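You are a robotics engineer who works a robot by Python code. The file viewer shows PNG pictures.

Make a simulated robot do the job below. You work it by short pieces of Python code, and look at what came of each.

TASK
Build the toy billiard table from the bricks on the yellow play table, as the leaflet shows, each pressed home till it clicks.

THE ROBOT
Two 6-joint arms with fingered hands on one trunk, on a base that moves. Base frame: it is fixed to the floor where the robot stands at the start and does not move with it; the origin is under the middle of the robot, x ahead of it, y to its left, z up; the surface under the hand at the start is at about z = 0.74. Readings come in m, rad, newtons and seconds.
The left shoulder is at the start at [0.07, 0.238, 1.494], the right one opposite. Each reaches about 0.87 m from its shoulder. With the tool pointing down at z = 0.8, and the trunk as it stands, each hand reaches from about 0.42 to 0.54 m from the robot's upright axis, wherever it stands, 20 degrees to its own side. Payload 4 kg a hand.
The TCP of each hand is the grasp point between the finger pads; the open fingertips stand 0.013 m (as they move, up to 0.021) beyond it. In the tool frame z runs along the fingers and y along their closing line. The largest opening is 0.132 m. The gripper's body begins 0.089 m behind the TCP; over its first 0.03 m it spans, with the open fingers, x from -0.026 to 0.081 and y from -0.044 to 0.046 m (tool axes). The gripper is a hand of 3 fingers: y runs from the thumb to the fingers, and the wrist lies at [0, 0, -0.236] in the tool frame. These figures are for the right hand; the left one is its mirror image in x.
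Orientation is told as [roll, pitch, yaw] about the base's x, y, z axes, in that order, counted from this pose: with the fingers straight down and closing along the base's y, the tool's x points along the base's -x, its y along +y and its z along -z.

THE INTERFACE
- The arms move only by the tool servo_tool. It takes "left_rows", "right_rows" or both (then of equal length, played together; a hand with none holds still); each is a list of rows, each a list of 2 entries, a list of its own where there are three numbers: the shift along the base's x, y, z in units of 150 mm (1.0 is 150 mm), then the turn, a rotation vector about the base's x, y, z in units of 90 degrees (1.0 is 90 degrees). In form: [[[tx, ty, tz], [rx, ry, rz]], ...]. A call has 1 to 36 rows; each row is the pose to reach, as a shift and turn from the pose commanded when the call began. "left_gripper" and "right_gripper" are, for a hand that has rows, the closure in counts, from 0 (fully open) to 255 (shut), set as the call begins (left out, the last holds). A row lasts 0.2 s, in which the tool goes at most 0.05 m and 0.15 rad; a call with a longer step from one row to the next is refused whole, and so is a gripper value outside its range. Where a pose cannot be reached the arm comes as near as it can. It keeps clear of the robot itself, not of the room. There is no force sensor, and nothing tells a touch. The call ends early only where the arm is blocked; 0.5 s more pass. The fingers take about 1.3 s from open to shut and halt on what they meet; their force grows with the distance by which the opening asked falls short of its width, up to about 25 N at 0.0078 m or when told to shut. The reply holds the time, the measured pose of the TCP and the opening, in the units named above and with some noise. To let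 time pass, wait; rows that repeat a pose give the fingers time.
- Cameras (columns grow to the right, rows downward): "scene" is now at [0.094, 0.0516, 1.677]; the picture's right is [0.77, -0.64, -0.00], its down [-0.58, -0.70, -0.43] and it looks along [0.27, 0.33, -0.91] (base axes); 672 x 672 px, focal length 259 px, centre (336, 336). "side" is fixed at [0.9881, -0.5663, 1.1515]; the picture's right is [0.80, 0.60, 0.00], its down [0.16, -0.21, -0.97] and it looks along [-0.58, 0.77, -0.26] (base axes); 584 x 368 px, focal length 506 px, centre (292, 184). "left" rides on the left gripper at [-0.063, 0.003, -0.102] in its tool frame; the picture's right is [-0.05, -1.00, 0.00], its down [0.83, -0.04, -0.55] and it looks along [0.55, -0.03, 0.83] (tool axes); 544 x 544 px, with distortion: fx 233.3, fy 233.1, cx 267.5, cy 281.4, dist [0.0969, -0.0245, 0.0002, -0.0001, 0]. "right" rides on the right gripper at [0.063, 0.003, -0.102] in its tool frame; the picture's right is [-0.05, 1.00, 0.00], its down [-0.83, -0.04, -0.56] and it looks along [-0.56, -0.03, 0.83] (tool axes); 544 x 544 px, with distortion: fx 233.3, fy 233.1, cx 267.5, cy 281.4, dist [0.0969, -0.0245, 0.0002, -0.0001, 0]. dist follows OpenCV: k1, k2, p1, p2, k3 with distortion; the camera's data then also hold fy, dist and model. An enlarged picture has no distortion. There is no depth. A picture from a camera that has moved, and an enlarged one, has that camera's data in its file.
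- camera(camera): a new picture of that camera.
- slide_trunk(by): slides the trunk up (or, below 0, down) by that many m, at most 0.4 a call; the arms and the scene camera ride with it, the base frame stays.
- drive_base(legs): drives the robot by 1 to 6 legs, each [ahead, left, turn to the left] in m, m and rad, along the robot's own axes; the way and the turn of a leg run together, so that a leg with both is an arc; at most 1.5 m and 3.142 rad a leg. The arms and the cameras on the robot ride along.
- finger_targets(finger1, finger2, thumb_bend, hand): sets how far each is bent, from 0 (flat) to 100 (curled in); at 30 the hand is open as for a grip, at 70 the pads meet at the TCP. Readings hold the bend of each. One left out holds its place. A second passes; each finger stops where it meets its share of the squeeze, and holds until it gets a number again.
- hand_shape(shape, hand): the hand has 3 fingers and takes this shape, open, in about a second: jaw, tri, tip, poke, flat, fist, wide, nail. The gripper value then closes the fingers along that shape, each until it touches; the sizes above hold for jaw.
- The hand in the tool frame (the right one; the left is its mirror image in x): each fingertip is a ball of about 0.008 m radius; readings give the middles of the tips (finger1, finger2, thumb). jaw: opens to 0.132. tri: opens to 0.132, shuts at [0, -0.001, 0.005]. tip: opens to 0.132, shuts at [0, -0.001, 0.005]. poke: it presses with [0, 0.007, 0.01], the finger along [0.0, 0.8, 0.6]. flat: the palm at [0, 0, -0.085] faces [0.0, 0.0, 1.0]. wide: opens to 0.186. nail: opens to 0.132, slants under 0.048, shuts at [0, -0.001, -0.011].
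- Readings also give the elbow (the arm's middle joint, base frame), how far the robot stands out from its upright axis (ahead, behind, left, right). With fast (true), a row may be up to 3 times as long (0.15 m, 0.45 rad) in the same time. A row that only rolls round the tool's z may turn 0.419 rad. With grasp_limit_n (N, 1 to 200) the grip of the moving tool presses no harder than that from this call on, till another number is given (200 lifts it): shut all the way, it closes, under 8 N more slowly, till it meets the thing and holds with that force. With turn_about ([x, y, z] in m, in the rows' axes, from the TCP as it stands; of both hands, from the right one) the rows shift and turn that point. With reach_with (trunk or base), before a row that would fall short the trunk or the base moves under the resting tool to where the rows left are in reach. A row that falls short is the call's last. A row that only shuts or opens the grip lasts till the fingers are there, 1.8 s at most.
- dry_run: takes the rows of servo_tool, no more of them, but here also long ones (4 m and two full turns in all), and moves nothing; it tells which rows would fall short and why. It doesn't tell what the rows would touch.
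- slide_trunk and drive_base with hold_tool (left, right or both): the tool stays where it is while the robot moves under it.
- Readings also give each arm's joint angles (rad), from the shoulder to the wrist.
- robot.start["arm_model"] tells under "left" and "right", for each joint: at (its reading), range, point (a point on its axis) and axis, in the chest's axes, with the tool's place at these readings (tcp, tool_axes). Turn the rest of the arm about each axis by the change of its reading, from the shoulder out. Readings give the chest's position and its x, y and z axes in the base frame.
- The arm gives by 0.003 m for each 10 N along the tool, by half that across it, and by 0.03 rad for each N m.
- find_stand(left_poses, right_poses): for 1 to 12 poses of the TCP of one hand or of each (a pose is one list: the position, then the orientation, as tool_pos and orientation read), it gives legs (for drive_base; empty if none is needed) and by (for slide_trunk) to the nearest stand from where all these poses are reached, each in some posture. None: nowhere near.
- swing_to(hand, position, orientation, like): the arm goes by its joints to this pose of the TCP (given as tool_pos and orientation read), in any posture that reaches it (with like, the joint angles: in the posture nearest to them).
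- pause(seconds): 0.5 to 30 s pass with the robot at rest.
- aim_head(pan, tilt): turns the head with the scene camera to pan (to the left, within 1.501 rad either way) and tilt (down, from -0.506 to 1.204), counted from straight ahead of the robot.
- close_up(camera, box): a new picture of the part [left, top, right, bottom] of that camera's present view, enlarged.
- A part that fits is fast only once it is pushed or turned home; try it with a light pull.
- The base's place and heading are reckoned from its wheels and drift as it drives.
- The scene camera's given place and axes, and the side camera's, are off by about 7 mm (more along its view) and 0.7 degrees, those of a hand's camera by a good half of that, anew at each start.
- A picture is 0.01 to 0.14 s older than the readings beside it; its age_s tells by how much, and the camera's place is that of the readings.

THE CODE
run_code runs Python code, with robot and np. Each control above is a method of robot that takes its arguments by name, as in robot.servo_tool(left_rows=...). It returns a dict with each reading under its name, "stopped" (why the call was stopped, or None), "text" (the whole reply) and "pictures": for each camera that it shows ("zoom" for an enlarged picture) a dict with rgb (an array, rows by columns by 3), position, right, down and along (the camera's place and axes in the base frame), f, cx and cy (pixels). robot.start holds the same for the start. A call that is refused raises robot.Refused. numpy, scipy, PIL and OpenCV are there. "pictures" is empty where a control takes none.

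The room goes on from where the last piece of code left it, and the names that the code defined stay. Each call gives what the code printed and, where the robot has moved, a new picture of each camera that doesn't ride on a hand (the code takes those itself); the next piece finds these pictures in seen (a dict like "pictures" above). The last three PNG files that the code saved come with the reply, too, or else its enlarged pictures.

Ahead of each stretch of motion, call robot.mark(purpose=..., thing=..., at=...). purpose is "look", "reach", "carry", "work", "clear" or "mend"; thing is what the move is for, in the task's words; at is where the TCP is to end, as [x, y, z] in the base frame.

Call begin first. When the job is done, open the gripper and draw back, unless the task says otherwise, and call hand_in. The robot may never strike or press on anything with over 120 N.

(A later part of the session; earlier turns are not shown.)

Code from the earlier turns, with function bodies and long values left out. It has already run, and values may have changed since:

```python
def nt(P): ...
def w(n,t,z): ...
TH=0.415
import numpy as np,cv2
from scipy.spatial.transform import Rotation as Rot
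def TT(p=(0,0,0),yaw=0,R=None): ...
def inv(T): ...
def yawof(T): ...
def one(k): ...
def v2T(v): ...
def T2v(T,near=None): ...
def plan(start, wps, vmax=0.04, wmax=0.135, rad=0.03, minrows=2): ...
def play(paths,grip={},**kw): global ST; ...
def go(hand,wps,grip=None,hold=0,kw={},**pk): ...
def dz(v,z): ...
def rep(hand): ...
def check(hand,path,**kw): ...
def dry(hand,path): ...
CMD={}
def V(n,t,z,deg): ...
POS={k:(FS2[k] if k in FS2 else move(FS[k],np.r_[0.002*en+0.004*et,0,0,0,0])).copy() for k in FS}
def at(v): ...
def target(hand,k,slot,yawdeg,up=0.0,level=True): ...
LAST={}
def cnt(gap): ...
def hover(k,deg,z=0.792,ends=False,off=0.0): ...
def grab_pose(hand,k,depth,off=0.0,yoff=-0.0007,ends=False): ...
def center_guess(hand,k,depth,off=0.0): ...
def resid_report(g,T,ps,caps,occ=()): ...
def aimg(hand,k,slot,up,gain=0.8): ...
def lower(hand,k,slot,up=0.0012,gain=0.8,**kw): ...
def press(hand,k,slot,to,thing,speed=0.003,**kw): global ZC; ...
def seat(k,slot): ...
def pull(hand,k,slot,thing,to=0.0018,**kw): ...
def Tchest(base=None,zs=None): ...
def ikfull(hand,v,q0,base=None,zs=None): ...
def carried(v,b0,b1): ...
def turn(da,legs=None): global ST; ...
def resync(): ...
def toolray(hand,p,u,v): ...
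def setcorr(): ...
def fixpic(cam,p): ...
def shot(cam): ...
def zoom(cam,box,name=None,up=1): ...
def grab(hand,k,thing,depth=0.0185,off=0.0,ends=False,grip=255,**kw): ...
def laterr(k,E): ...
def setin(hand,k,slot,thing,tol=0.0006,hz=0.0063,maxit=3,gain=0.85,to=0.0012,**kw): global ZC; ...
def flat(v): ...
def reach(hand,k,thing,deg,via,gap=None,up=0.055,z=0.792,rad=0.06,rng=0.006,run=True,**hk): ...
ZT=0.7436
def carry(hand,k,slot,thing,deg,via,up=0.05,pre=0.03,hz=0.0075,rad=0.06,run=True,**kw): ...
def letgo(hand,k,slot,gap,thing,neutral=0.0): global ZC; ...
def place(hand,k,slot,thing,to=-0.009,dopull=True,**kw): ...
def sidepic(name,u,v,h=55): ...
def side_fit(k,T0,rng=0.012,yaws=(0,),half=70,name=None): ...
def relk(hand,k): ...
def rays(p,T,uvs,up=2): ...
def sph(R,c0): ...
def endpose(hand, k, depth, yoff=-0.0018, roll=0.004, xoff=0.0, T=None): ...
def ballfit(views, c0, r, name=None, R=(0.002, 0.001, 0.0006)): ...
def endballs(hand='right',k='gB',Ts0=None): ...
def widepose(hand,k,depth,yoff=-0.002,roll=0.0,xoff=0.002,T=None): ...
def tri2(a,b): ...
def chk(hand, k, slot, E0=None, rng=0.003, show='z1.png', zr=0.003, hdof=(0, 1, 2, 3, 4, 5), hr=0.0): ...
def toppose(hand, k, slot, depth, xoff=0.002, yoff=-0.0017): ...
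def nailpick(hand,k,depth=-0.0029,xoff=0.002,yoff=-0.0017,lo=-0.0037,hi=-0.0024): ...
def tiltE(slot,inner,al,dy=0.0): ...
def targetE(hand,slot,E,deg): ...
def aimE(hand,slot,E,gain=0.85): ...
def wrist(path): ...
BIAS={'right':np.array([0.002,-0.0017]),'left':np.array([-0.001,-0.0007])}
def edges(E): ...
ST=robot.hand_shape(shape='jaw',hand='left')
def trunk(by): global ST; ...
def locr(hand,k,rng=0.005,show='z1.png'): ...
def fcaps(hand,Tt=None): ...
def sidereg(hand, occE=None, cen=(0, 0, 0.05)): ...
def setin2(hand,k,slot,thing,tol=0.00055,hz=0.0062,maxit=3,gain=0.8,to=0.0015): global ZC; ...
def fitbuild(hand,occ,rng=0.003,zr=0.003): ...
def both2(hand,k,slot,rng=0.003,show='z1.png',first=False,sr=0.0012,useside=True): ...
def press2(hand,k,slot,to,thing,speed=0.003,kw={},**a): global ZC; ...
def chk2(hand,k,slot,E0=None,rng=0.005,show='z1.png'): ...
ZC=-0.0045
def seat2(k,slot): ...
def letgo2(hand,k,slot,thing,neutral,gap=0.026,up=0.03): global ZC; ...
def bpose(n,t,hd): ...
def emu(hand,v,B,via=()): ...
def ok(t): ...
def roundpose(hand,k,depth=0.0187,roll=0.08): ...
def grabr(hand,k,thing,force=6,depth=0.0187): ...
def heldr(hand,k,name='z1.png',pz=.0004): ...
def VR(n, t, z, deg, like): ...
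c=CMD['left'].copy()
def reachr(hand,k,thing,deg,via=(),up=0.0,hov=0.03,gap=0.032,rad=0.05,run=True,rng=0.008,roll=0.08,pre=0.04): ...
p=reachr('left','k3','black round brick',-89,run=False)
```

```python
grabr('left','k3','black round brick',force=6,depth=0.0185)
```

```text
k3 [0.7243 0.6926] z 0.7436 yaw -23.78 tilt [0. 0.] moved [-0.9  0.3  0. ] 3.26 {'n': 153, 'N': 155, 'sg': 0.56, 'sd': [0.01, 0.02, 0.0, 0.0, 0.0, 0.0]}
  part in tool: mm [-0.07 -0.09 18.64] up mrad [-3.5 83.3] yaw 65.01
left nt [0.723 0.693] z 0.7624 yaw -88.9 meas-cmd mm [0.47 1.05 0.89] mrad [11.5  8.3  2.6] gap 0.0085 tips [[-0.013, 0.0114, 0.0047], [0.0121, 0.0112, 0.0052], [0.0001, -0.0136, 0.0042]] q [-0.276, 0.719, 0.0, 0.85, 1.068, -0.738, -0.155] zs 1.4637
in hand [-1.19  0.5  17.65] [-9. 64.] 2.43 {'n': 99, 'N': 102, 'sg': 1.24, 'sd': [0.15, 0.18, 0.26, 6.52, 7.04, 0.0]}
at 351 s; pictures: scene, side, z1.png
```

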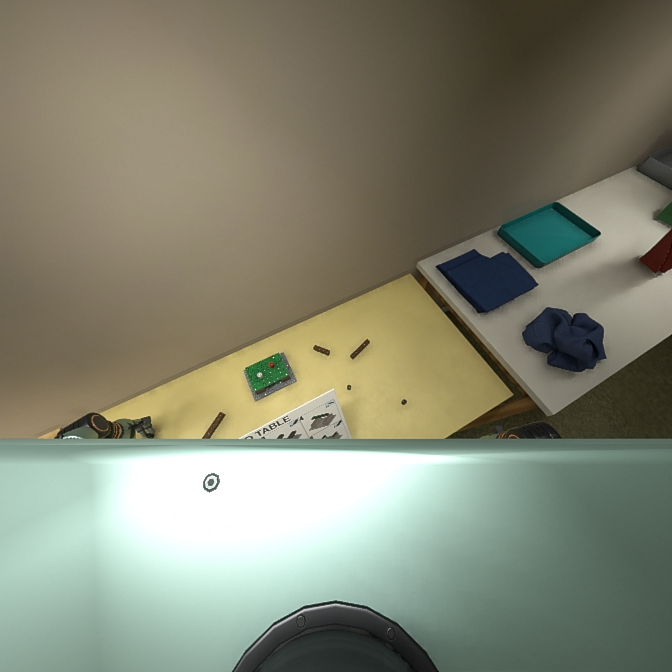

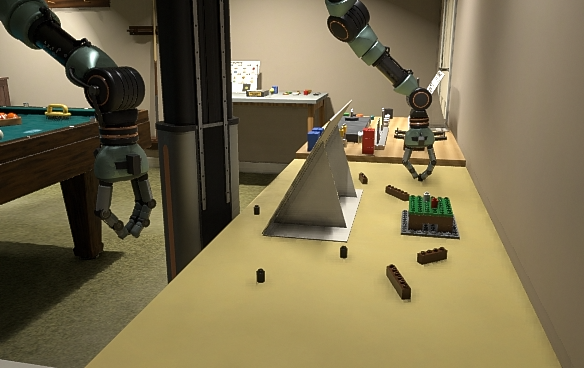

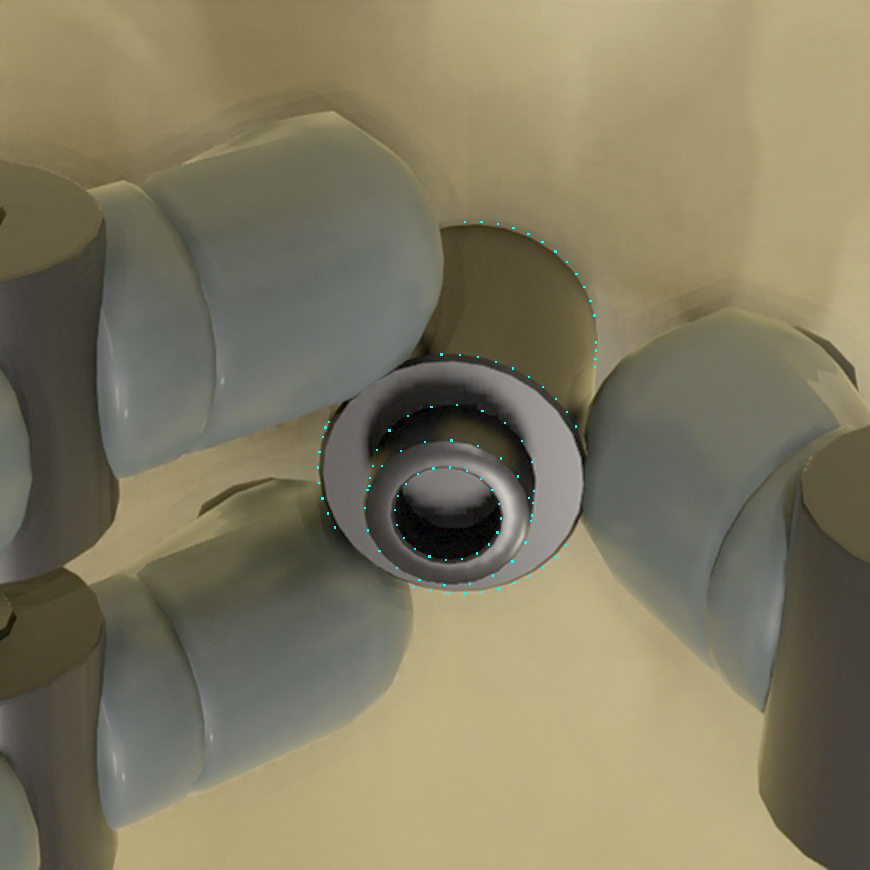

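```python
r=robot.camera(camera='left');print({k:r[k] for k in r if k in('time_s','left_finger_gap','left_fingertips','left_bend')})
heldr('left','k3')
```

```text
{}
in hand [-1.03  0.49 17.98] [-6. 66.] 2.99 {'n': 98, 'N': 101, 'sg': 1.37, 'sd': [0.17, 0.2, 0.33, 6.96, 7.53, 0.0]}
at 351 s; pictures: z1.png
```

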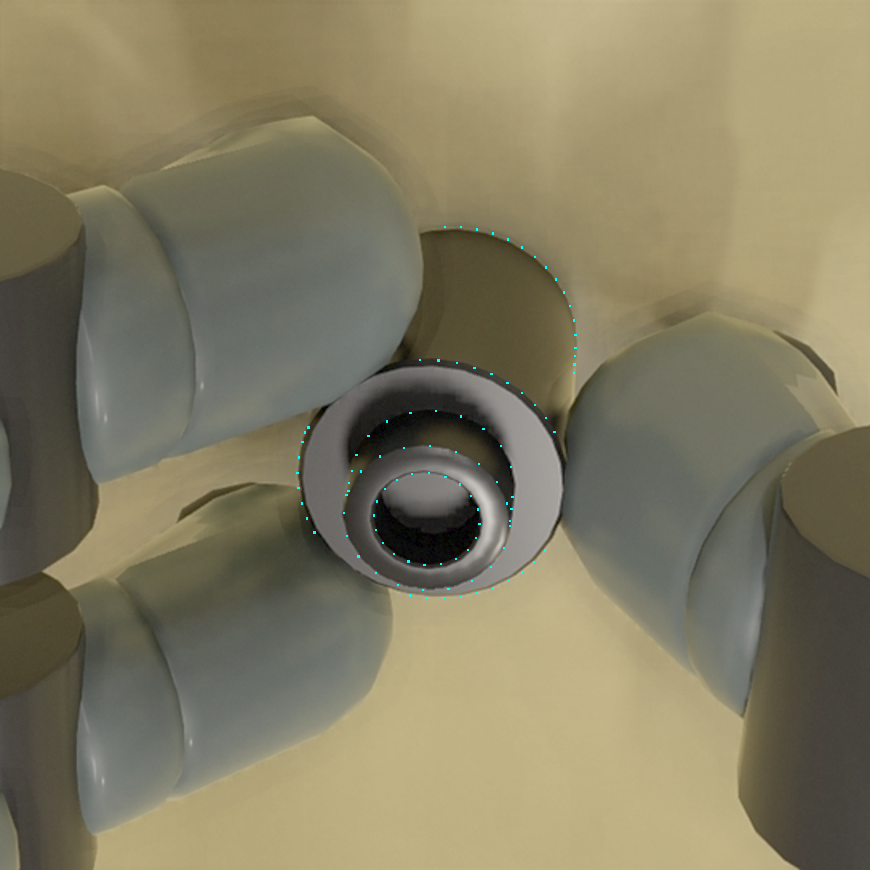

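```python
c=CMD['left'].copy();robot.mark(purpose="carry",thing="black round brick",at=at(target('left','k3','kFL',-89,0)))
go('left',[(dz(c,0.015),0.007)]);rep('left');heldr('left','k3')
```

```text
left nt [0.723 0.693] z 0.7770 yaw -88.9 meas-cmd mm [1.11 1.17 0.49] mrad [ 9.8 10.1  1.3] gap 0.0064 tips [[-0.013, 0.0114, 0.0047], [0.0113, 0.0095, 0.0049], [-0.0004, -0.0131, 0.0039]] q [-0.342, 0.757, 0.0, 0.949, 1.07, -0.754, -0.08] zs 1.4637
in hand [-1.3   1.09 18.21] [12. 70.] 2.65 {'n': 97, 'N': 97, 'sg': 0.86, 'sd': [0.11, 0.15, 0.27, 4.65, 4.81, 0.0]}
at 353 s; pictures: scene, side, z1.png
```

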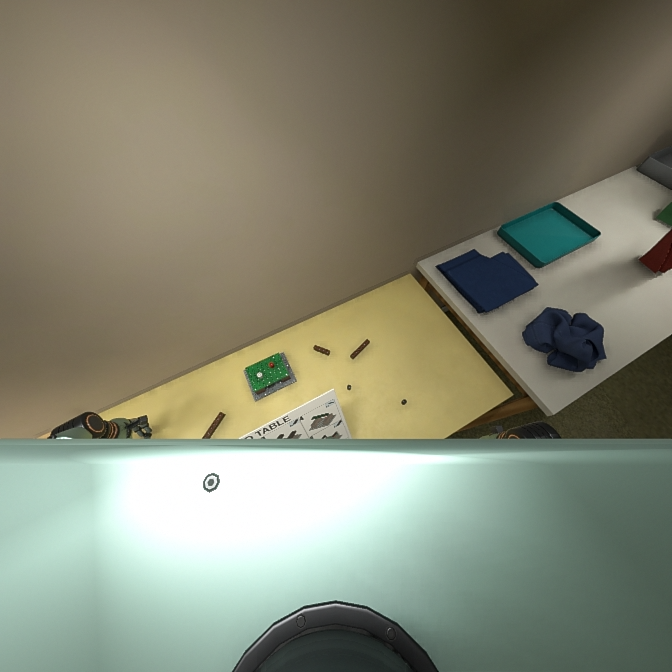

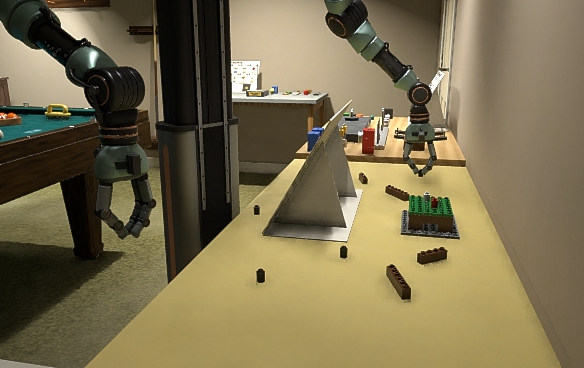

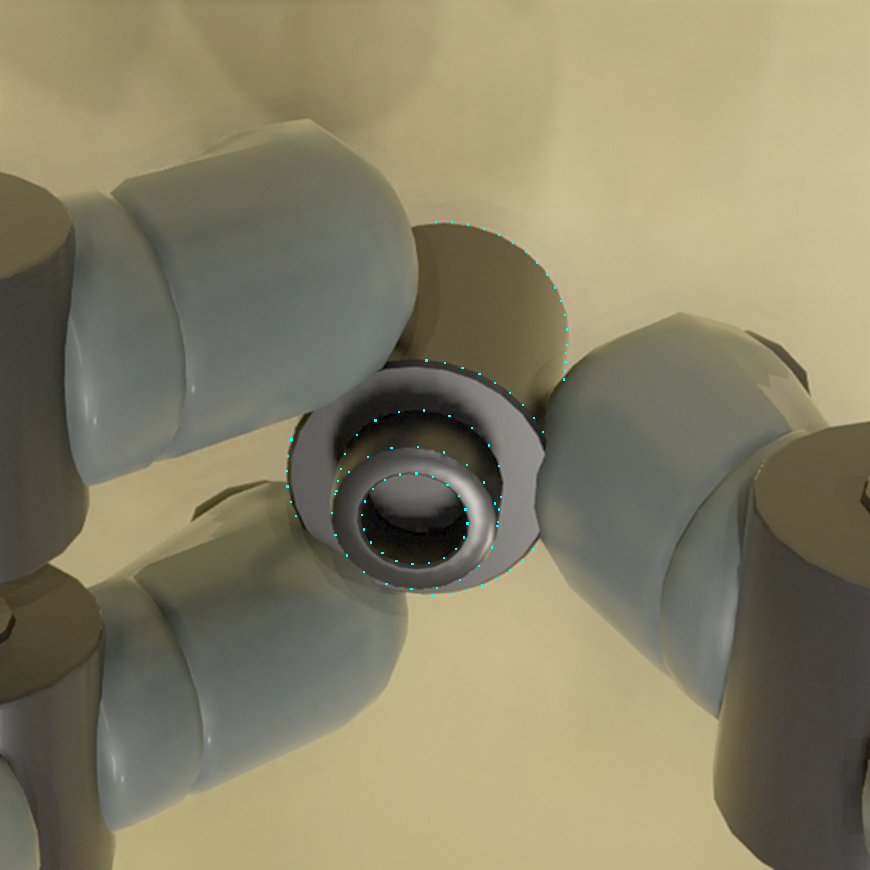

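```python
def carryr(hand,k,slot,thing,deg,via=(),up=0.05,pre=0.035,hz=0.0085,rad=0.05,run=True,rng=0.005):
    POS['plate']=TT([*POS['plate'][:2,3],ZT],yawof(POS['plate']))
    c=CMD[hand].copy();v=target(hand,k,slot,deg,up=hz)
    if hand=='left':v[3:5]-=[0.008,0.009]
    p=plan(c,([(dz(c,up),0.025)] if up else [])+[VR(*x,v) if len(x)==4 else x for x in via]+[dz(v,pre),(v,0.009)],rad=rad);check(hand,wrist(p))
    if not run:dry(hand,p);print(np.round([np.r_[nt(x[:3]),x[2:5],np.degrees(x[5]-TH)] for x in p],3));return p
    robot.mark(purpose="carry",thing=thing,at=at(dz(v,-hz)))
    play({hand:np.vstack([p,p[-1:],p[-1:]])});print(ST['stopped']);rep(hand)
    return both2(hand,k,slot,rng=rng,first=True)
p=carryr('left','k3','kFL','black round brick',-89,up=0.06,run=False)
```

```text
check left rows 16 ik err 0.000 arm clr 0.060 hand clr 0.127 qmin [-0.54  0.17  0.97] qmax [0.05 0.92 1.54]
every row is in reach
left fingertips at the last pose, as now bent (base frame): [[0.595, 0.61, 0.816], [0.584, 0.631, 0.816], [0.569, 0.611, 0.815]]
[[ 7.22e-01  6.92e-01  7.87e-01  7.20e-02 -1.10e-02 -8.90e+01]
 [ 7.22e-01  6.92e-01  8.07e-01  7.20e-02 -1.10e-02 -8.90e+01]
 [ 7.23e-01  6.83e-01  8.32e-01  7.10e-02 -1.10e-02 -8.90e+01]
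 [ 7.29e-01  6.46e-01  8.39e-01  7.00e-02 -9.00e-03 -8.90e+01]
 [ 7.35e-01  6.06e-01  8.41e-01  6.90e-02 -8.00e-03 -8.90e+01]
 [ 7.42e-01  5.67e-01  8.43e-01  6.80e-02 -6.00e-03 -8.90e+01]
 [ 7.48e-01  5.27e-01  8.46e-01  6.70e-02 -5.00e-03 -8.90e+01]
 [ 7.54e-01  4.87e-01  8.48e-01  6.60e-02 -3.00e-03 -8.90e+01]
 [ 7.60e-01  4.48e-01  8.50e-01  6.50e-02 -2.00e-03 -8.90e+01]
 [ 7.66e-01  4.08e-01  8.52e-01  6.40e-02 -0.00e+00 -8.90e+01]
 [ 7.73e-01  3.68e-01  8.54e-01  6.30e-02  1.00e-03 -8.90e+01]
 [ 7.78e-01  3.35e-01  8.53e-01  6.20e-02  3.00e-03 -8.90e+01]
 [ 7.79e-01  3.31e-01  8.41e-01  6.20e-02  3.00e-03 -8.90e+01]
 [ 7.79e-01  3.31e-01  8.32e-01  6.20e-02  3.00e-03 -8.90e+01]
 [ 7.79e-01  3.31e-01  8.25e-01  6.20e-02  3.00e-03 -8.90e+01]
 [ 7.79e-01  3.31e-01  8.21e-01  6.20e-02  3.00e-03 -8.90e+01]]
at 353 s; pictures: scene, side
```

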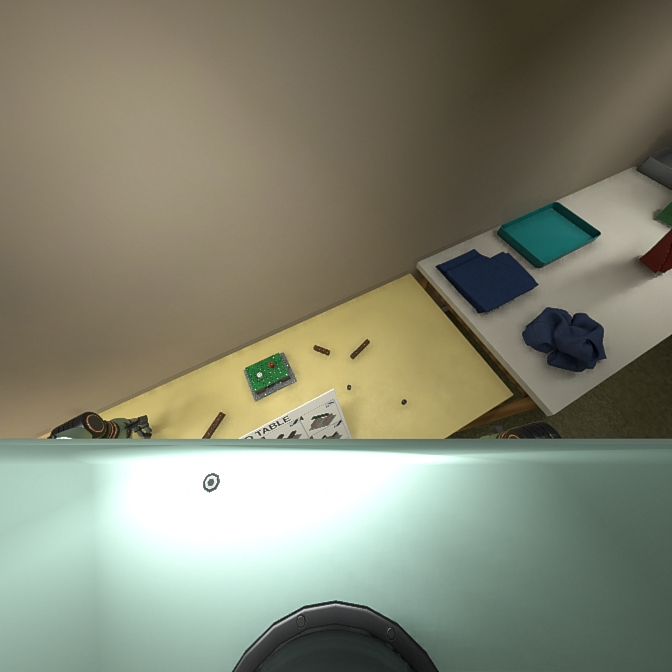

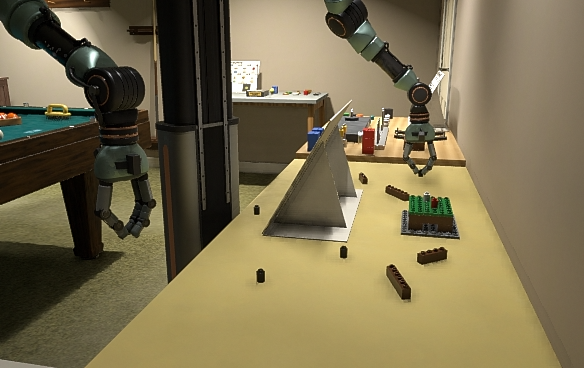

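```python
np.set_printoptions(suppress=True)
E=carryr('left','k3','kFL','black round brick',-89,up=0.06)
```

```text
check left rows 16 ik err 0.000 arm clr 0.060 hand clr 0.127 qmin [-0.54  0.17  0.97] qmax [0.05 0.92 1.54]
None
left nt [0.78  0.331] z 0.8223 yaw -88.9 meas-cmd mm [1.03 0.7  0.91] mrad [11.6 13.6  1.9] gap 0.0063 tips [[-0.0121, 0.0102, 0.0051], [0.0113, 0.0095, 0.0049], [-0.0004, -0.0131, 0.0039]] q [0.035, 0.155, 0.0, 1.333, 0.11, -1.314, 0.468] zs 1.4633
plate [0.7413 0.2732] z 0.7442 yaw 90.65 tilt [ 1.8 -0.4] moved [-0.14 -0.26  0.61] 3237 3336 0.86
  side reg [0.7359 0.2622] z 0.7433 yaw 90.20 tilt [ 0.6 -2.5] 4437 4903 0.64
  ==> two views: xyz mm [ 0.33 -1.68  8.42] tilt [17.   9.2] held [-1.42  1.25 18.66] [33. 67.] score 3.18 342 368 0.89 meas-cmd [1.  0.7 0.9]
at 357 s; pictures: scene, side, z1.png
```

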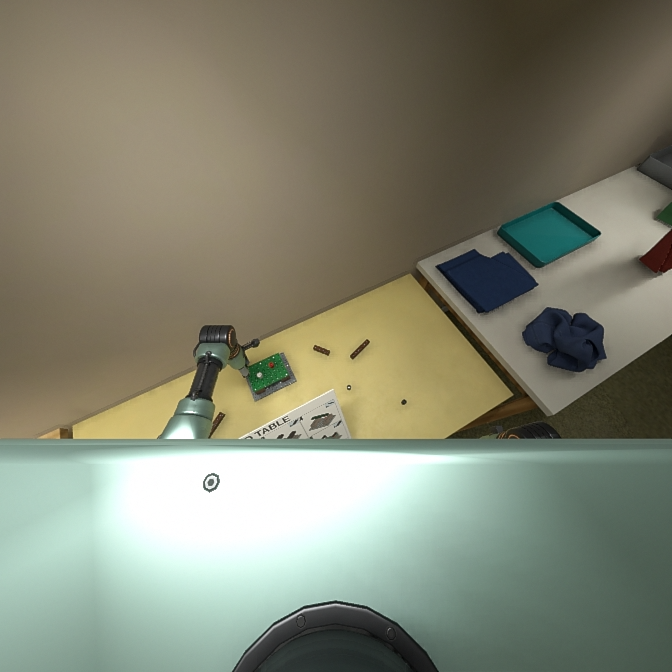

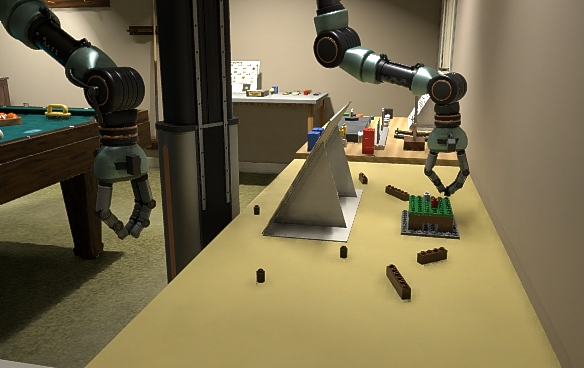

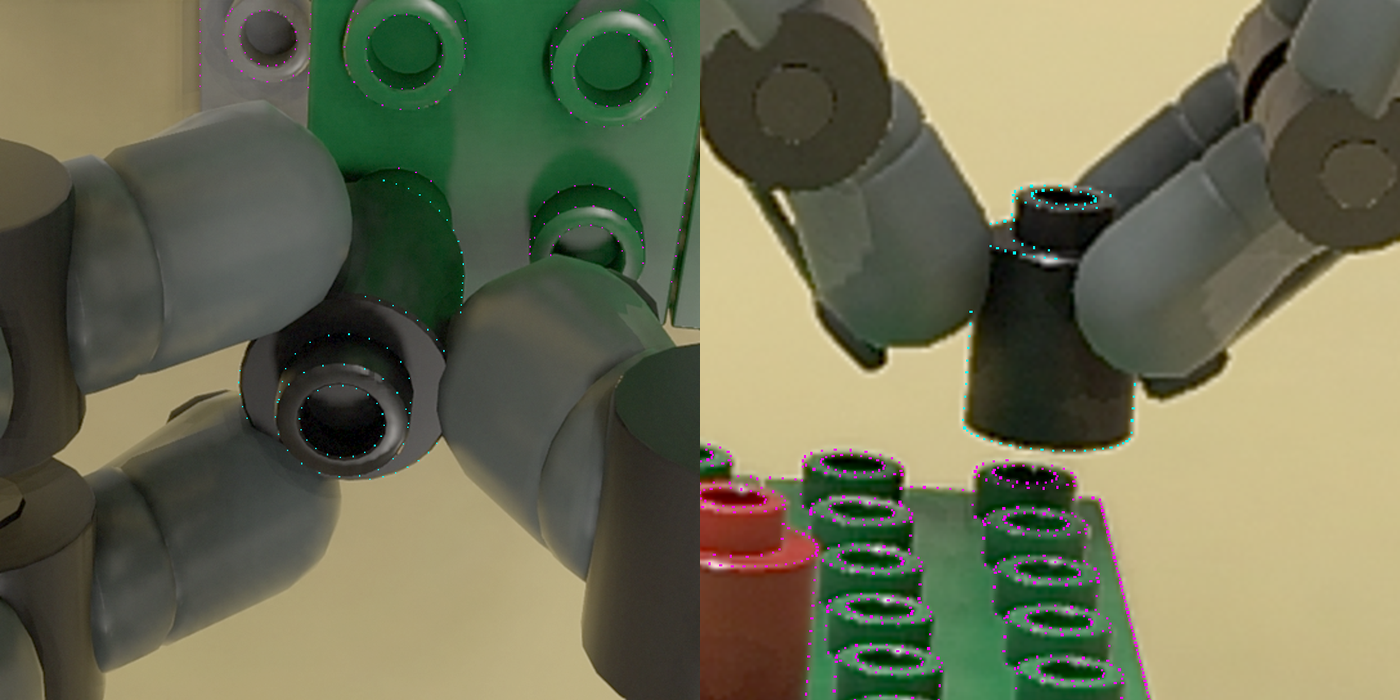

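```python
r=setin2('left','k3','kFL','black round brick');print(r,ZC)
```

```text
plate [0.7393 0.2727] z 0.7445 yaw 90.66 tilt [3.  0.4] moved [-1.62 -1.26  0.27] 3146 3239 0.91
  side reg [0.7359 0.2623] z 0.7433 yaw 90.21 tilt [ 0.7 -2.4] 4411 4865 0.65
  ==> two views: xyz mm [-0.24  0.2   5.85] tilt [9.2 1. ] held [-1.39  1.27 18.55] [30. 66.] score 2.70 327 364 0.94 meas-cmd [-0.9 -0.9  0.6]
plate [0.741  0.2726] z 0.7433 yaw 90.65 tilt [3.  0.2] moved [ 1.59  0.53 -1.18] 3103 3211 0.85
  side reg [0.7357 0.2624] z 0.7433 yaw 90.31 tilt [ 0.6 -2.7] 4370 4846 0.65
  ==> two views: xyz mm [-0.14 -0.02  2.71] tilt [ 35.4 -31.1] held [-2.05  0.96 17.92] [69. 95.] score 2.13 328 376 0.97 meas-cmd [0.9 0.3 0.1]
True 0.0015
at 360 s; pictures: scene, side, z1.png
```

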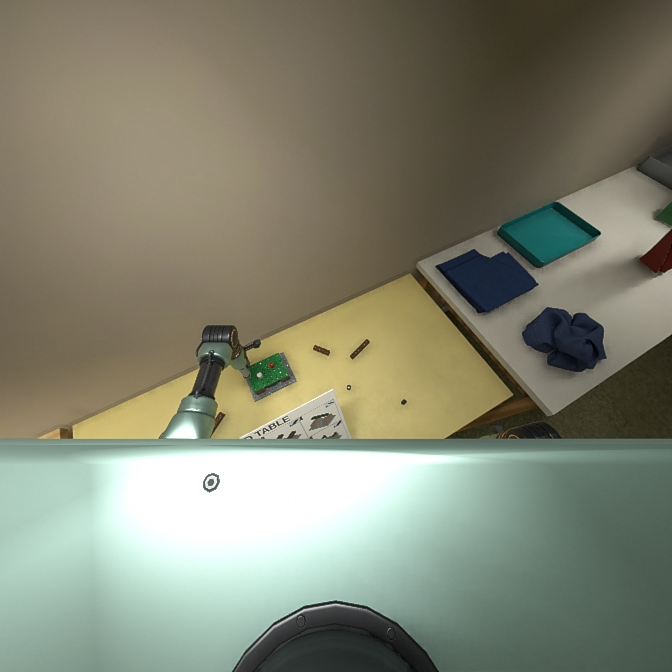

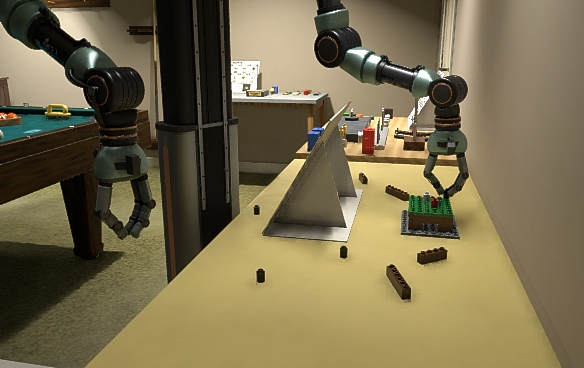

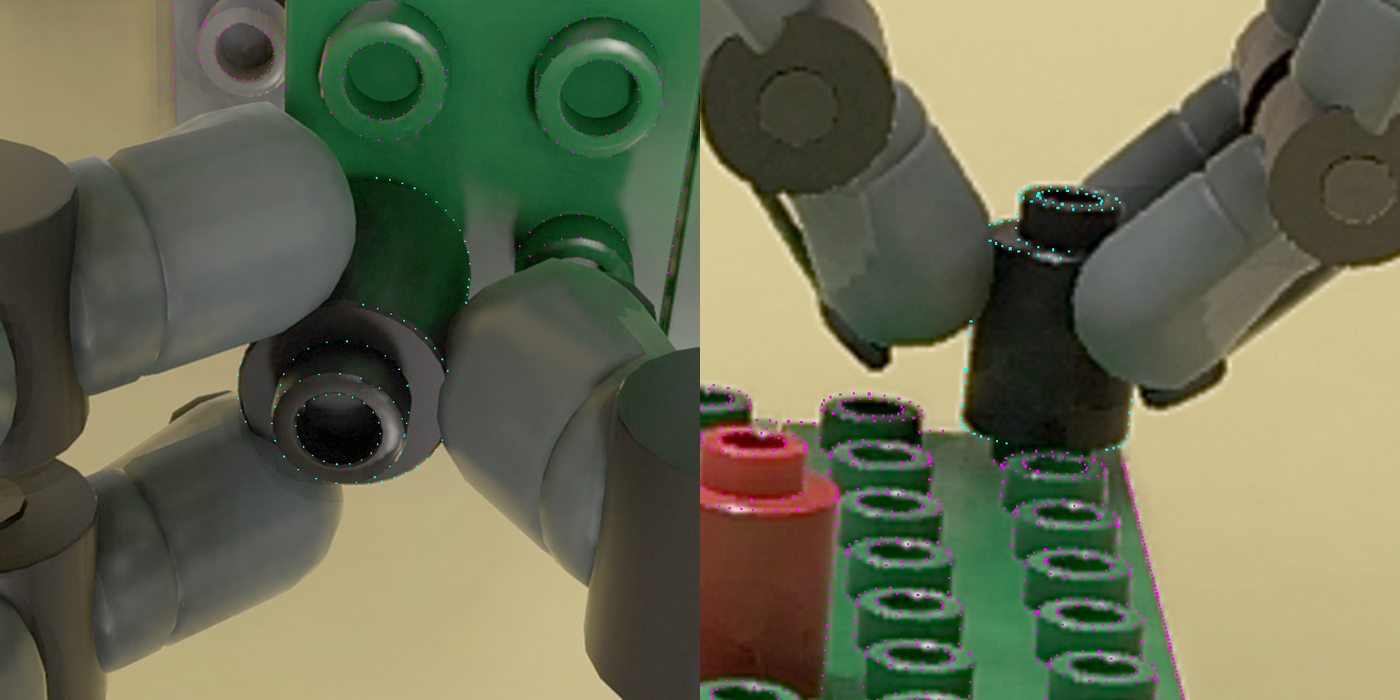

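```python
def pressr(hand,k,slot,to,thing,force=8,g=0.8):
    global ZC
    E=LAST['E'];d=LAST['Tb'][:3,:3]@np.r_[-g*(E[:2,2]*0.017+E[:2,3]),0];v=dz(CMD[hand],to-ZC);mid=dz(CMD[hand],-0.0012);v[:2]+=d[:2];mid[:2]+=d[:2]
    robot.mark(purpose="work",thing=thing,at=at(v));go(hand,[(mid,0.002),(v,0.003)],hold=1,rad=0.0005,kw=dict(grasp_limit_n=force));ZC=to
    E=both2(hand,k,slot);seat2(k,slot);rep(hand);return E
E=pressr('left','k3','kFL',-0.006,'black round brick')
```

```text
plate [0.7414 0.2721] z 0.7435 yaw 90.71 tilt [ 4.2 -1.4] moved [ 0.58 -0.25  0.22] 3050 3154 0.86
  side reg [0.7357 0.2624] z 0.7433 yaw 90.31 tilt [ 0.8 -2.4] 4330 4810 0.64
  ==> two views: xyz mm [-0.11 -0.07 -0.12] tilt [21.4 -2.9] held [-1.71  1.86 16.16] [56. 72.] score 1.66 284 324 0.86 meas-cmd [ 1.1 -0.1  3.2]
  seat z 0.10 mm 69 1.93 |  seat z -0.03 mm 46 0.87 |
left nt [0.778 0.33 ] z 0.8106 yaw -89.0 meas-cmd mm [ 1.09 -0.08  3.18] mrad [10.9 12.3  0.7] gap 0.0074 tips [[-0.0122, 0.0102, 0.0036], [0.0113, 0.0095, 0.0049], [0.0001, -0.0124, 0.0028]] q [0.056, 0.14, 0.0, 1.274, 0.082, -1.29, 0.466] zs 1.4644
at 362 s; pictures: scene, side, z1.png
```

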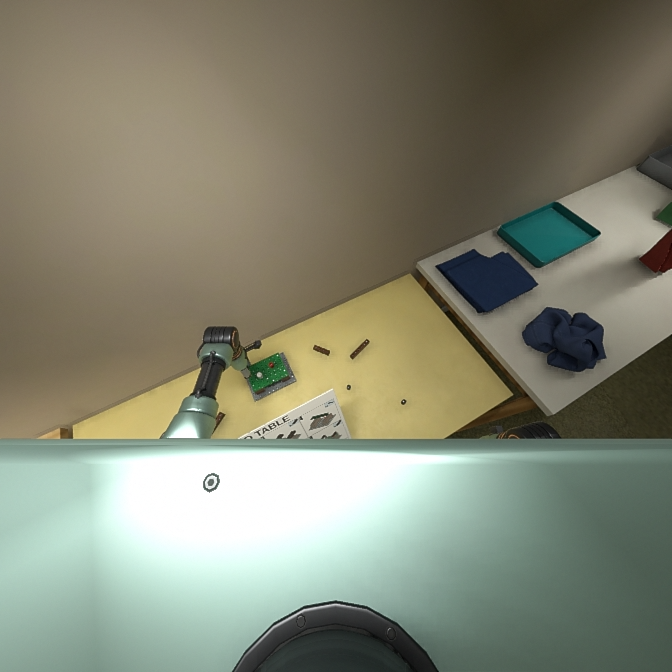

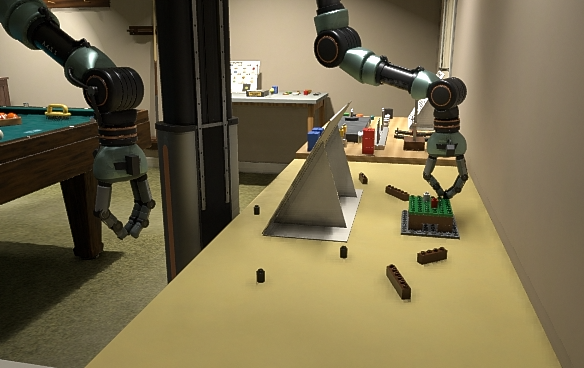

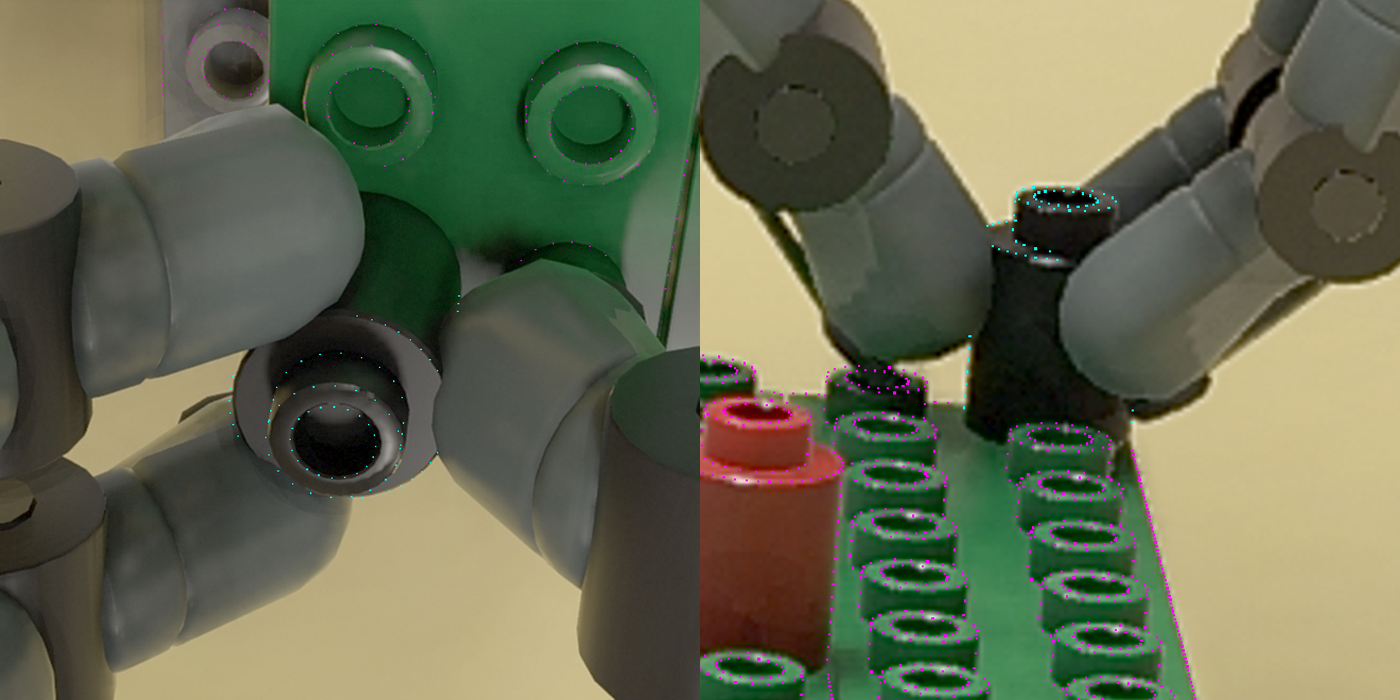

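```python
E=press2('left','k3','kFL',-0.0003,'black round brick',speed=0.004);seat2('k3','kFL');rep('left')
```

```text
plate [0.7419 0.2726] z 0.7434 yaw 90.87 tilt [ 2.3 -1.2] moved [ 0.31  0.67 -0.1 ] 3052 3171 0.86
  side reg [0.7354 0.2622] z 0.7433 yaw 90.40 tilt [ 0.4 -2.5] 4336 4799 0.64
  ==> two views: xyz mm [ 0.01 -0.04 -0.15] tilt [11.   4.3] held [-1.61  1.97 17.32] [46. 61.] score 2.08 293 336 0.98 meas-cmd [ 1.   0.5 -1.4]
  seat z 0.22 mm 71 2.04 |  seat z -0.14 mm 46 0.92 |
left nt [0.778 0.33 ] z 0.8117 yaw -88.9 meas-cmd mm [ 0.96  0.51 -1.43] mrad [ 9.1 12.2  1.9] gap 0.0067 tips [[-0.0109, 0.0096, 0.0051], [0.0113, 0.0095, 0.0049], [-0.0003, -0.0126, 0.0049]] q [0.051, 0.14, 0.0, 1.286, 0.082, -1.3, 0.468] zs 1.4645
at 363 s; pictures: scene, side, z1.png
```

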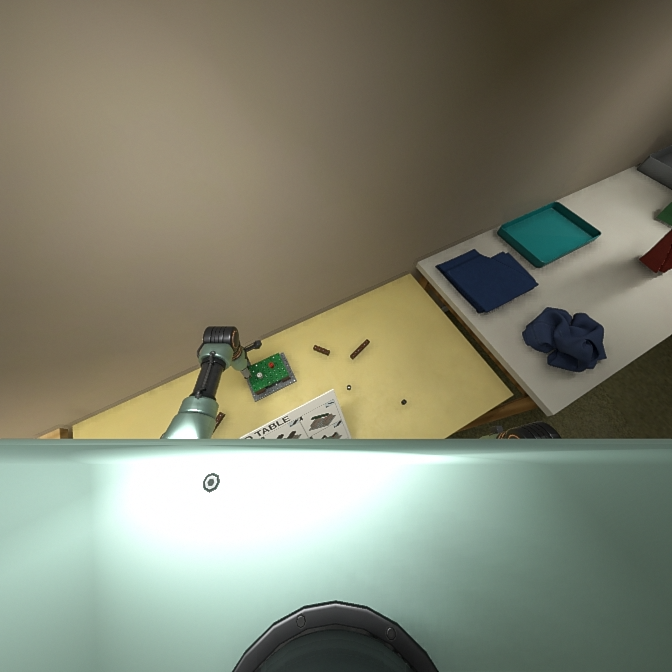

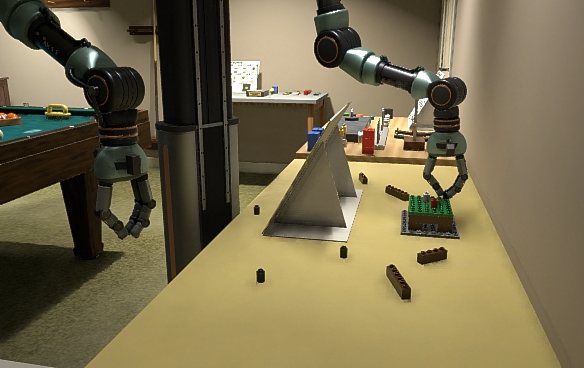

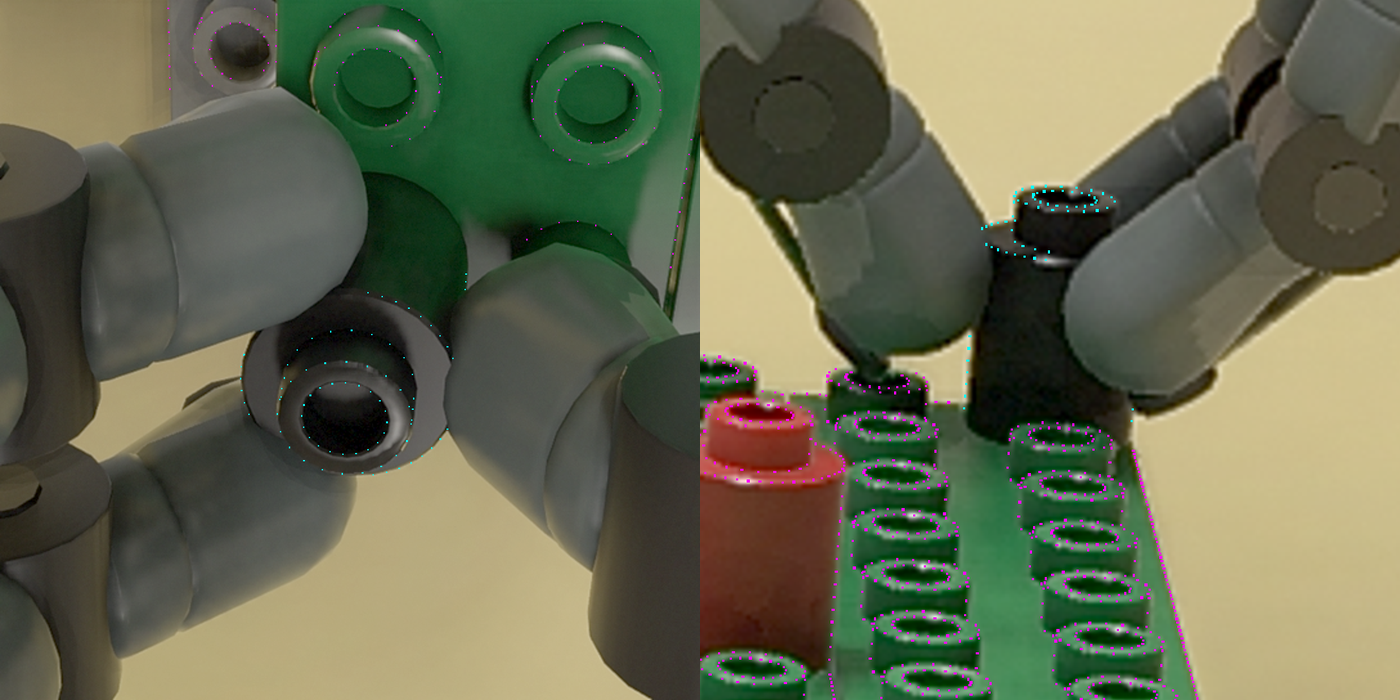

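```python
E=press2('left','k3','kFL',0.001,'black round brick',speed=0.004);seat2('k3','kFL');rep('left')
```

```text
plate [0.7416 0.2734] z 0.7435 yaw 90.82 tilt [ 3.3 -0.9] moved [-0.64  0.56  0.05] 3083 3190 0.85
  side reg [0.7356 0.2622] z 0.7433 yaw 90.32 tilt [ 0.6 -2.6] 4360 4806 0.63
  ==> two views: xyz mm [-0.06 -0.07 -0.12] tilt [12.5  6. ] held [-1.73  1.76 17.53] [47. 59.] score 2.20 285 330 0.95 meas-cmd [ 0.6  1.2 -2.5]
  seat z 0.23 mm 68 2.1 |  seat z -0.10 mm 44 0.82 |
left nt [0.778 0.331] z 0.8119 yaw -88.8 meas-cmd mm [ 0.63  1.25 -2.48] mrad [ 7.1 11.7  2.9] gap 0.0062 tips [[-0.0109, 0.0096, 0.0051], [0.0113, 0.0095, 0.0049], [-0.0003, -0.0126, 0.0049]] q [0.052, 0.141, 0.0, 1.285, 0.084, -1.3, 0.468] zs 1.4645
at 364 s; pictures: scene, side, z1.png
```

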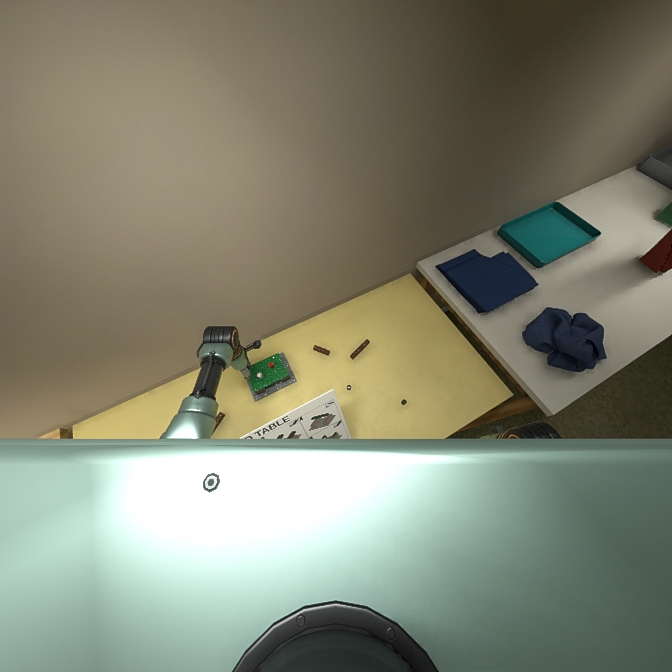

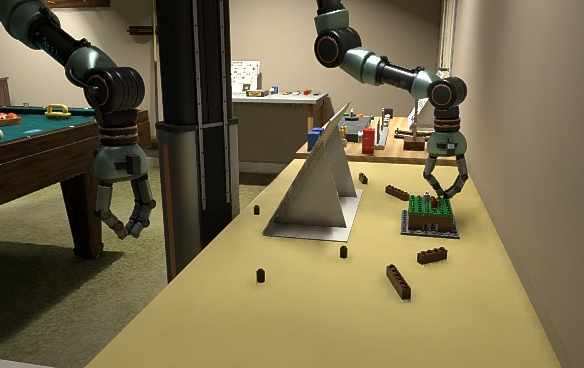

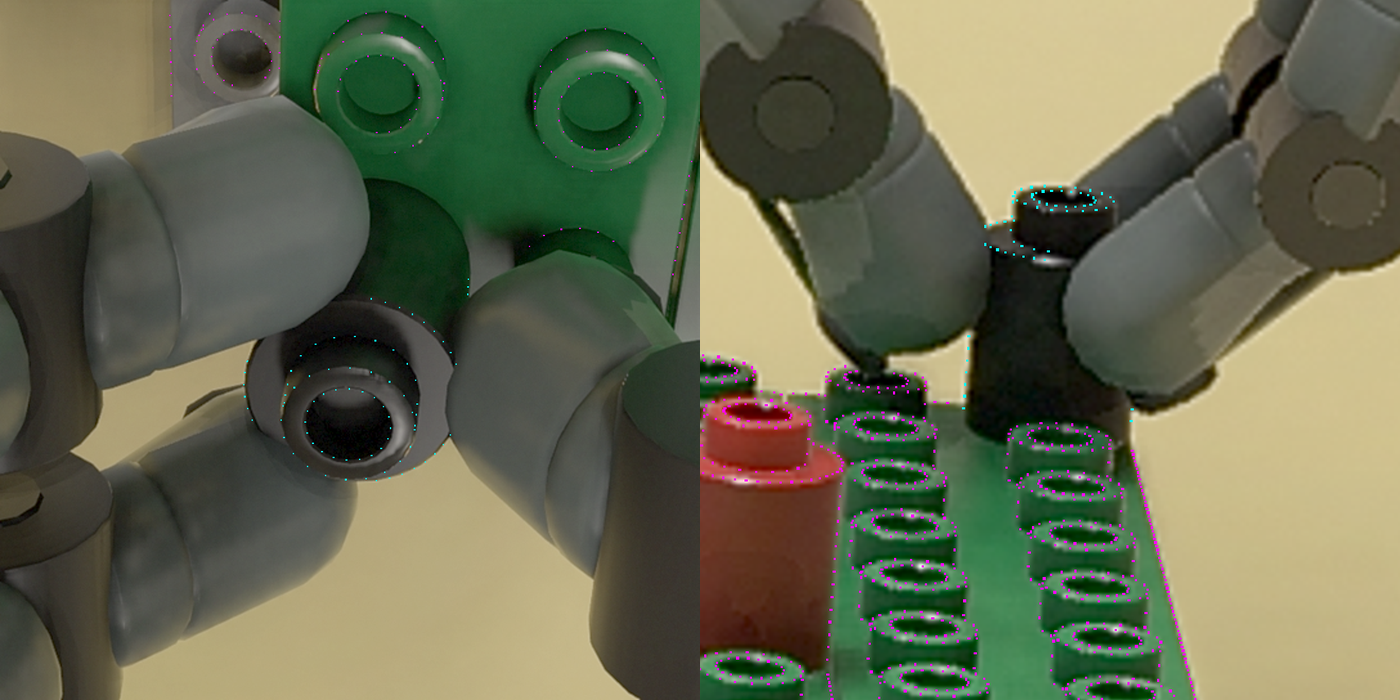

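```python
E=press2('left','k3','kFL',0.0025,'black round brick',speed=0.004);seat2('k3','kFL');rep('left')
```

```text
plate [0.7416 0.2742] z 0.7449 yaw 90.82 tilt [-7.1 -9.1] moved [-0.32  0.81  1.38] 3031 3128 0.85
  side reg [0.7361 0.2631] z 0.7444 yaw 90.29 tilt [-9.4 -9.3] 4222 4691 0.67
  ==> two views: xyz mm [ 0.08 -0.03 -0.2 ] tilt [9.2 4.1] held [-1.47  1.86 17.74] [37. 51.] score 2.31 288 325 1.1 meas-cmd [-0.1  1.3 -1.6]
  seat z 0.23 mm 70 2.25 |  seat z -0.17 mm 45 0.97 |
left nt [0.777 0.331] z 0.8143 yaw -88.9 meas-cmd mm [-0.11  1.25 -1.62] mrad [ 7.7 12.4  2.3] gap 0.0059 tips [[-0.0109, 0.0096, 0.0051], [0.0113, 0.0095, 0.0049], [0.0002, -0.013, 0.004]] q [0.049, 0.143, 0.0, 1.297, 0.086, -1.309, 0.468] zs 1.4645
at 364 s; pictures: scene, side, z1.png
```

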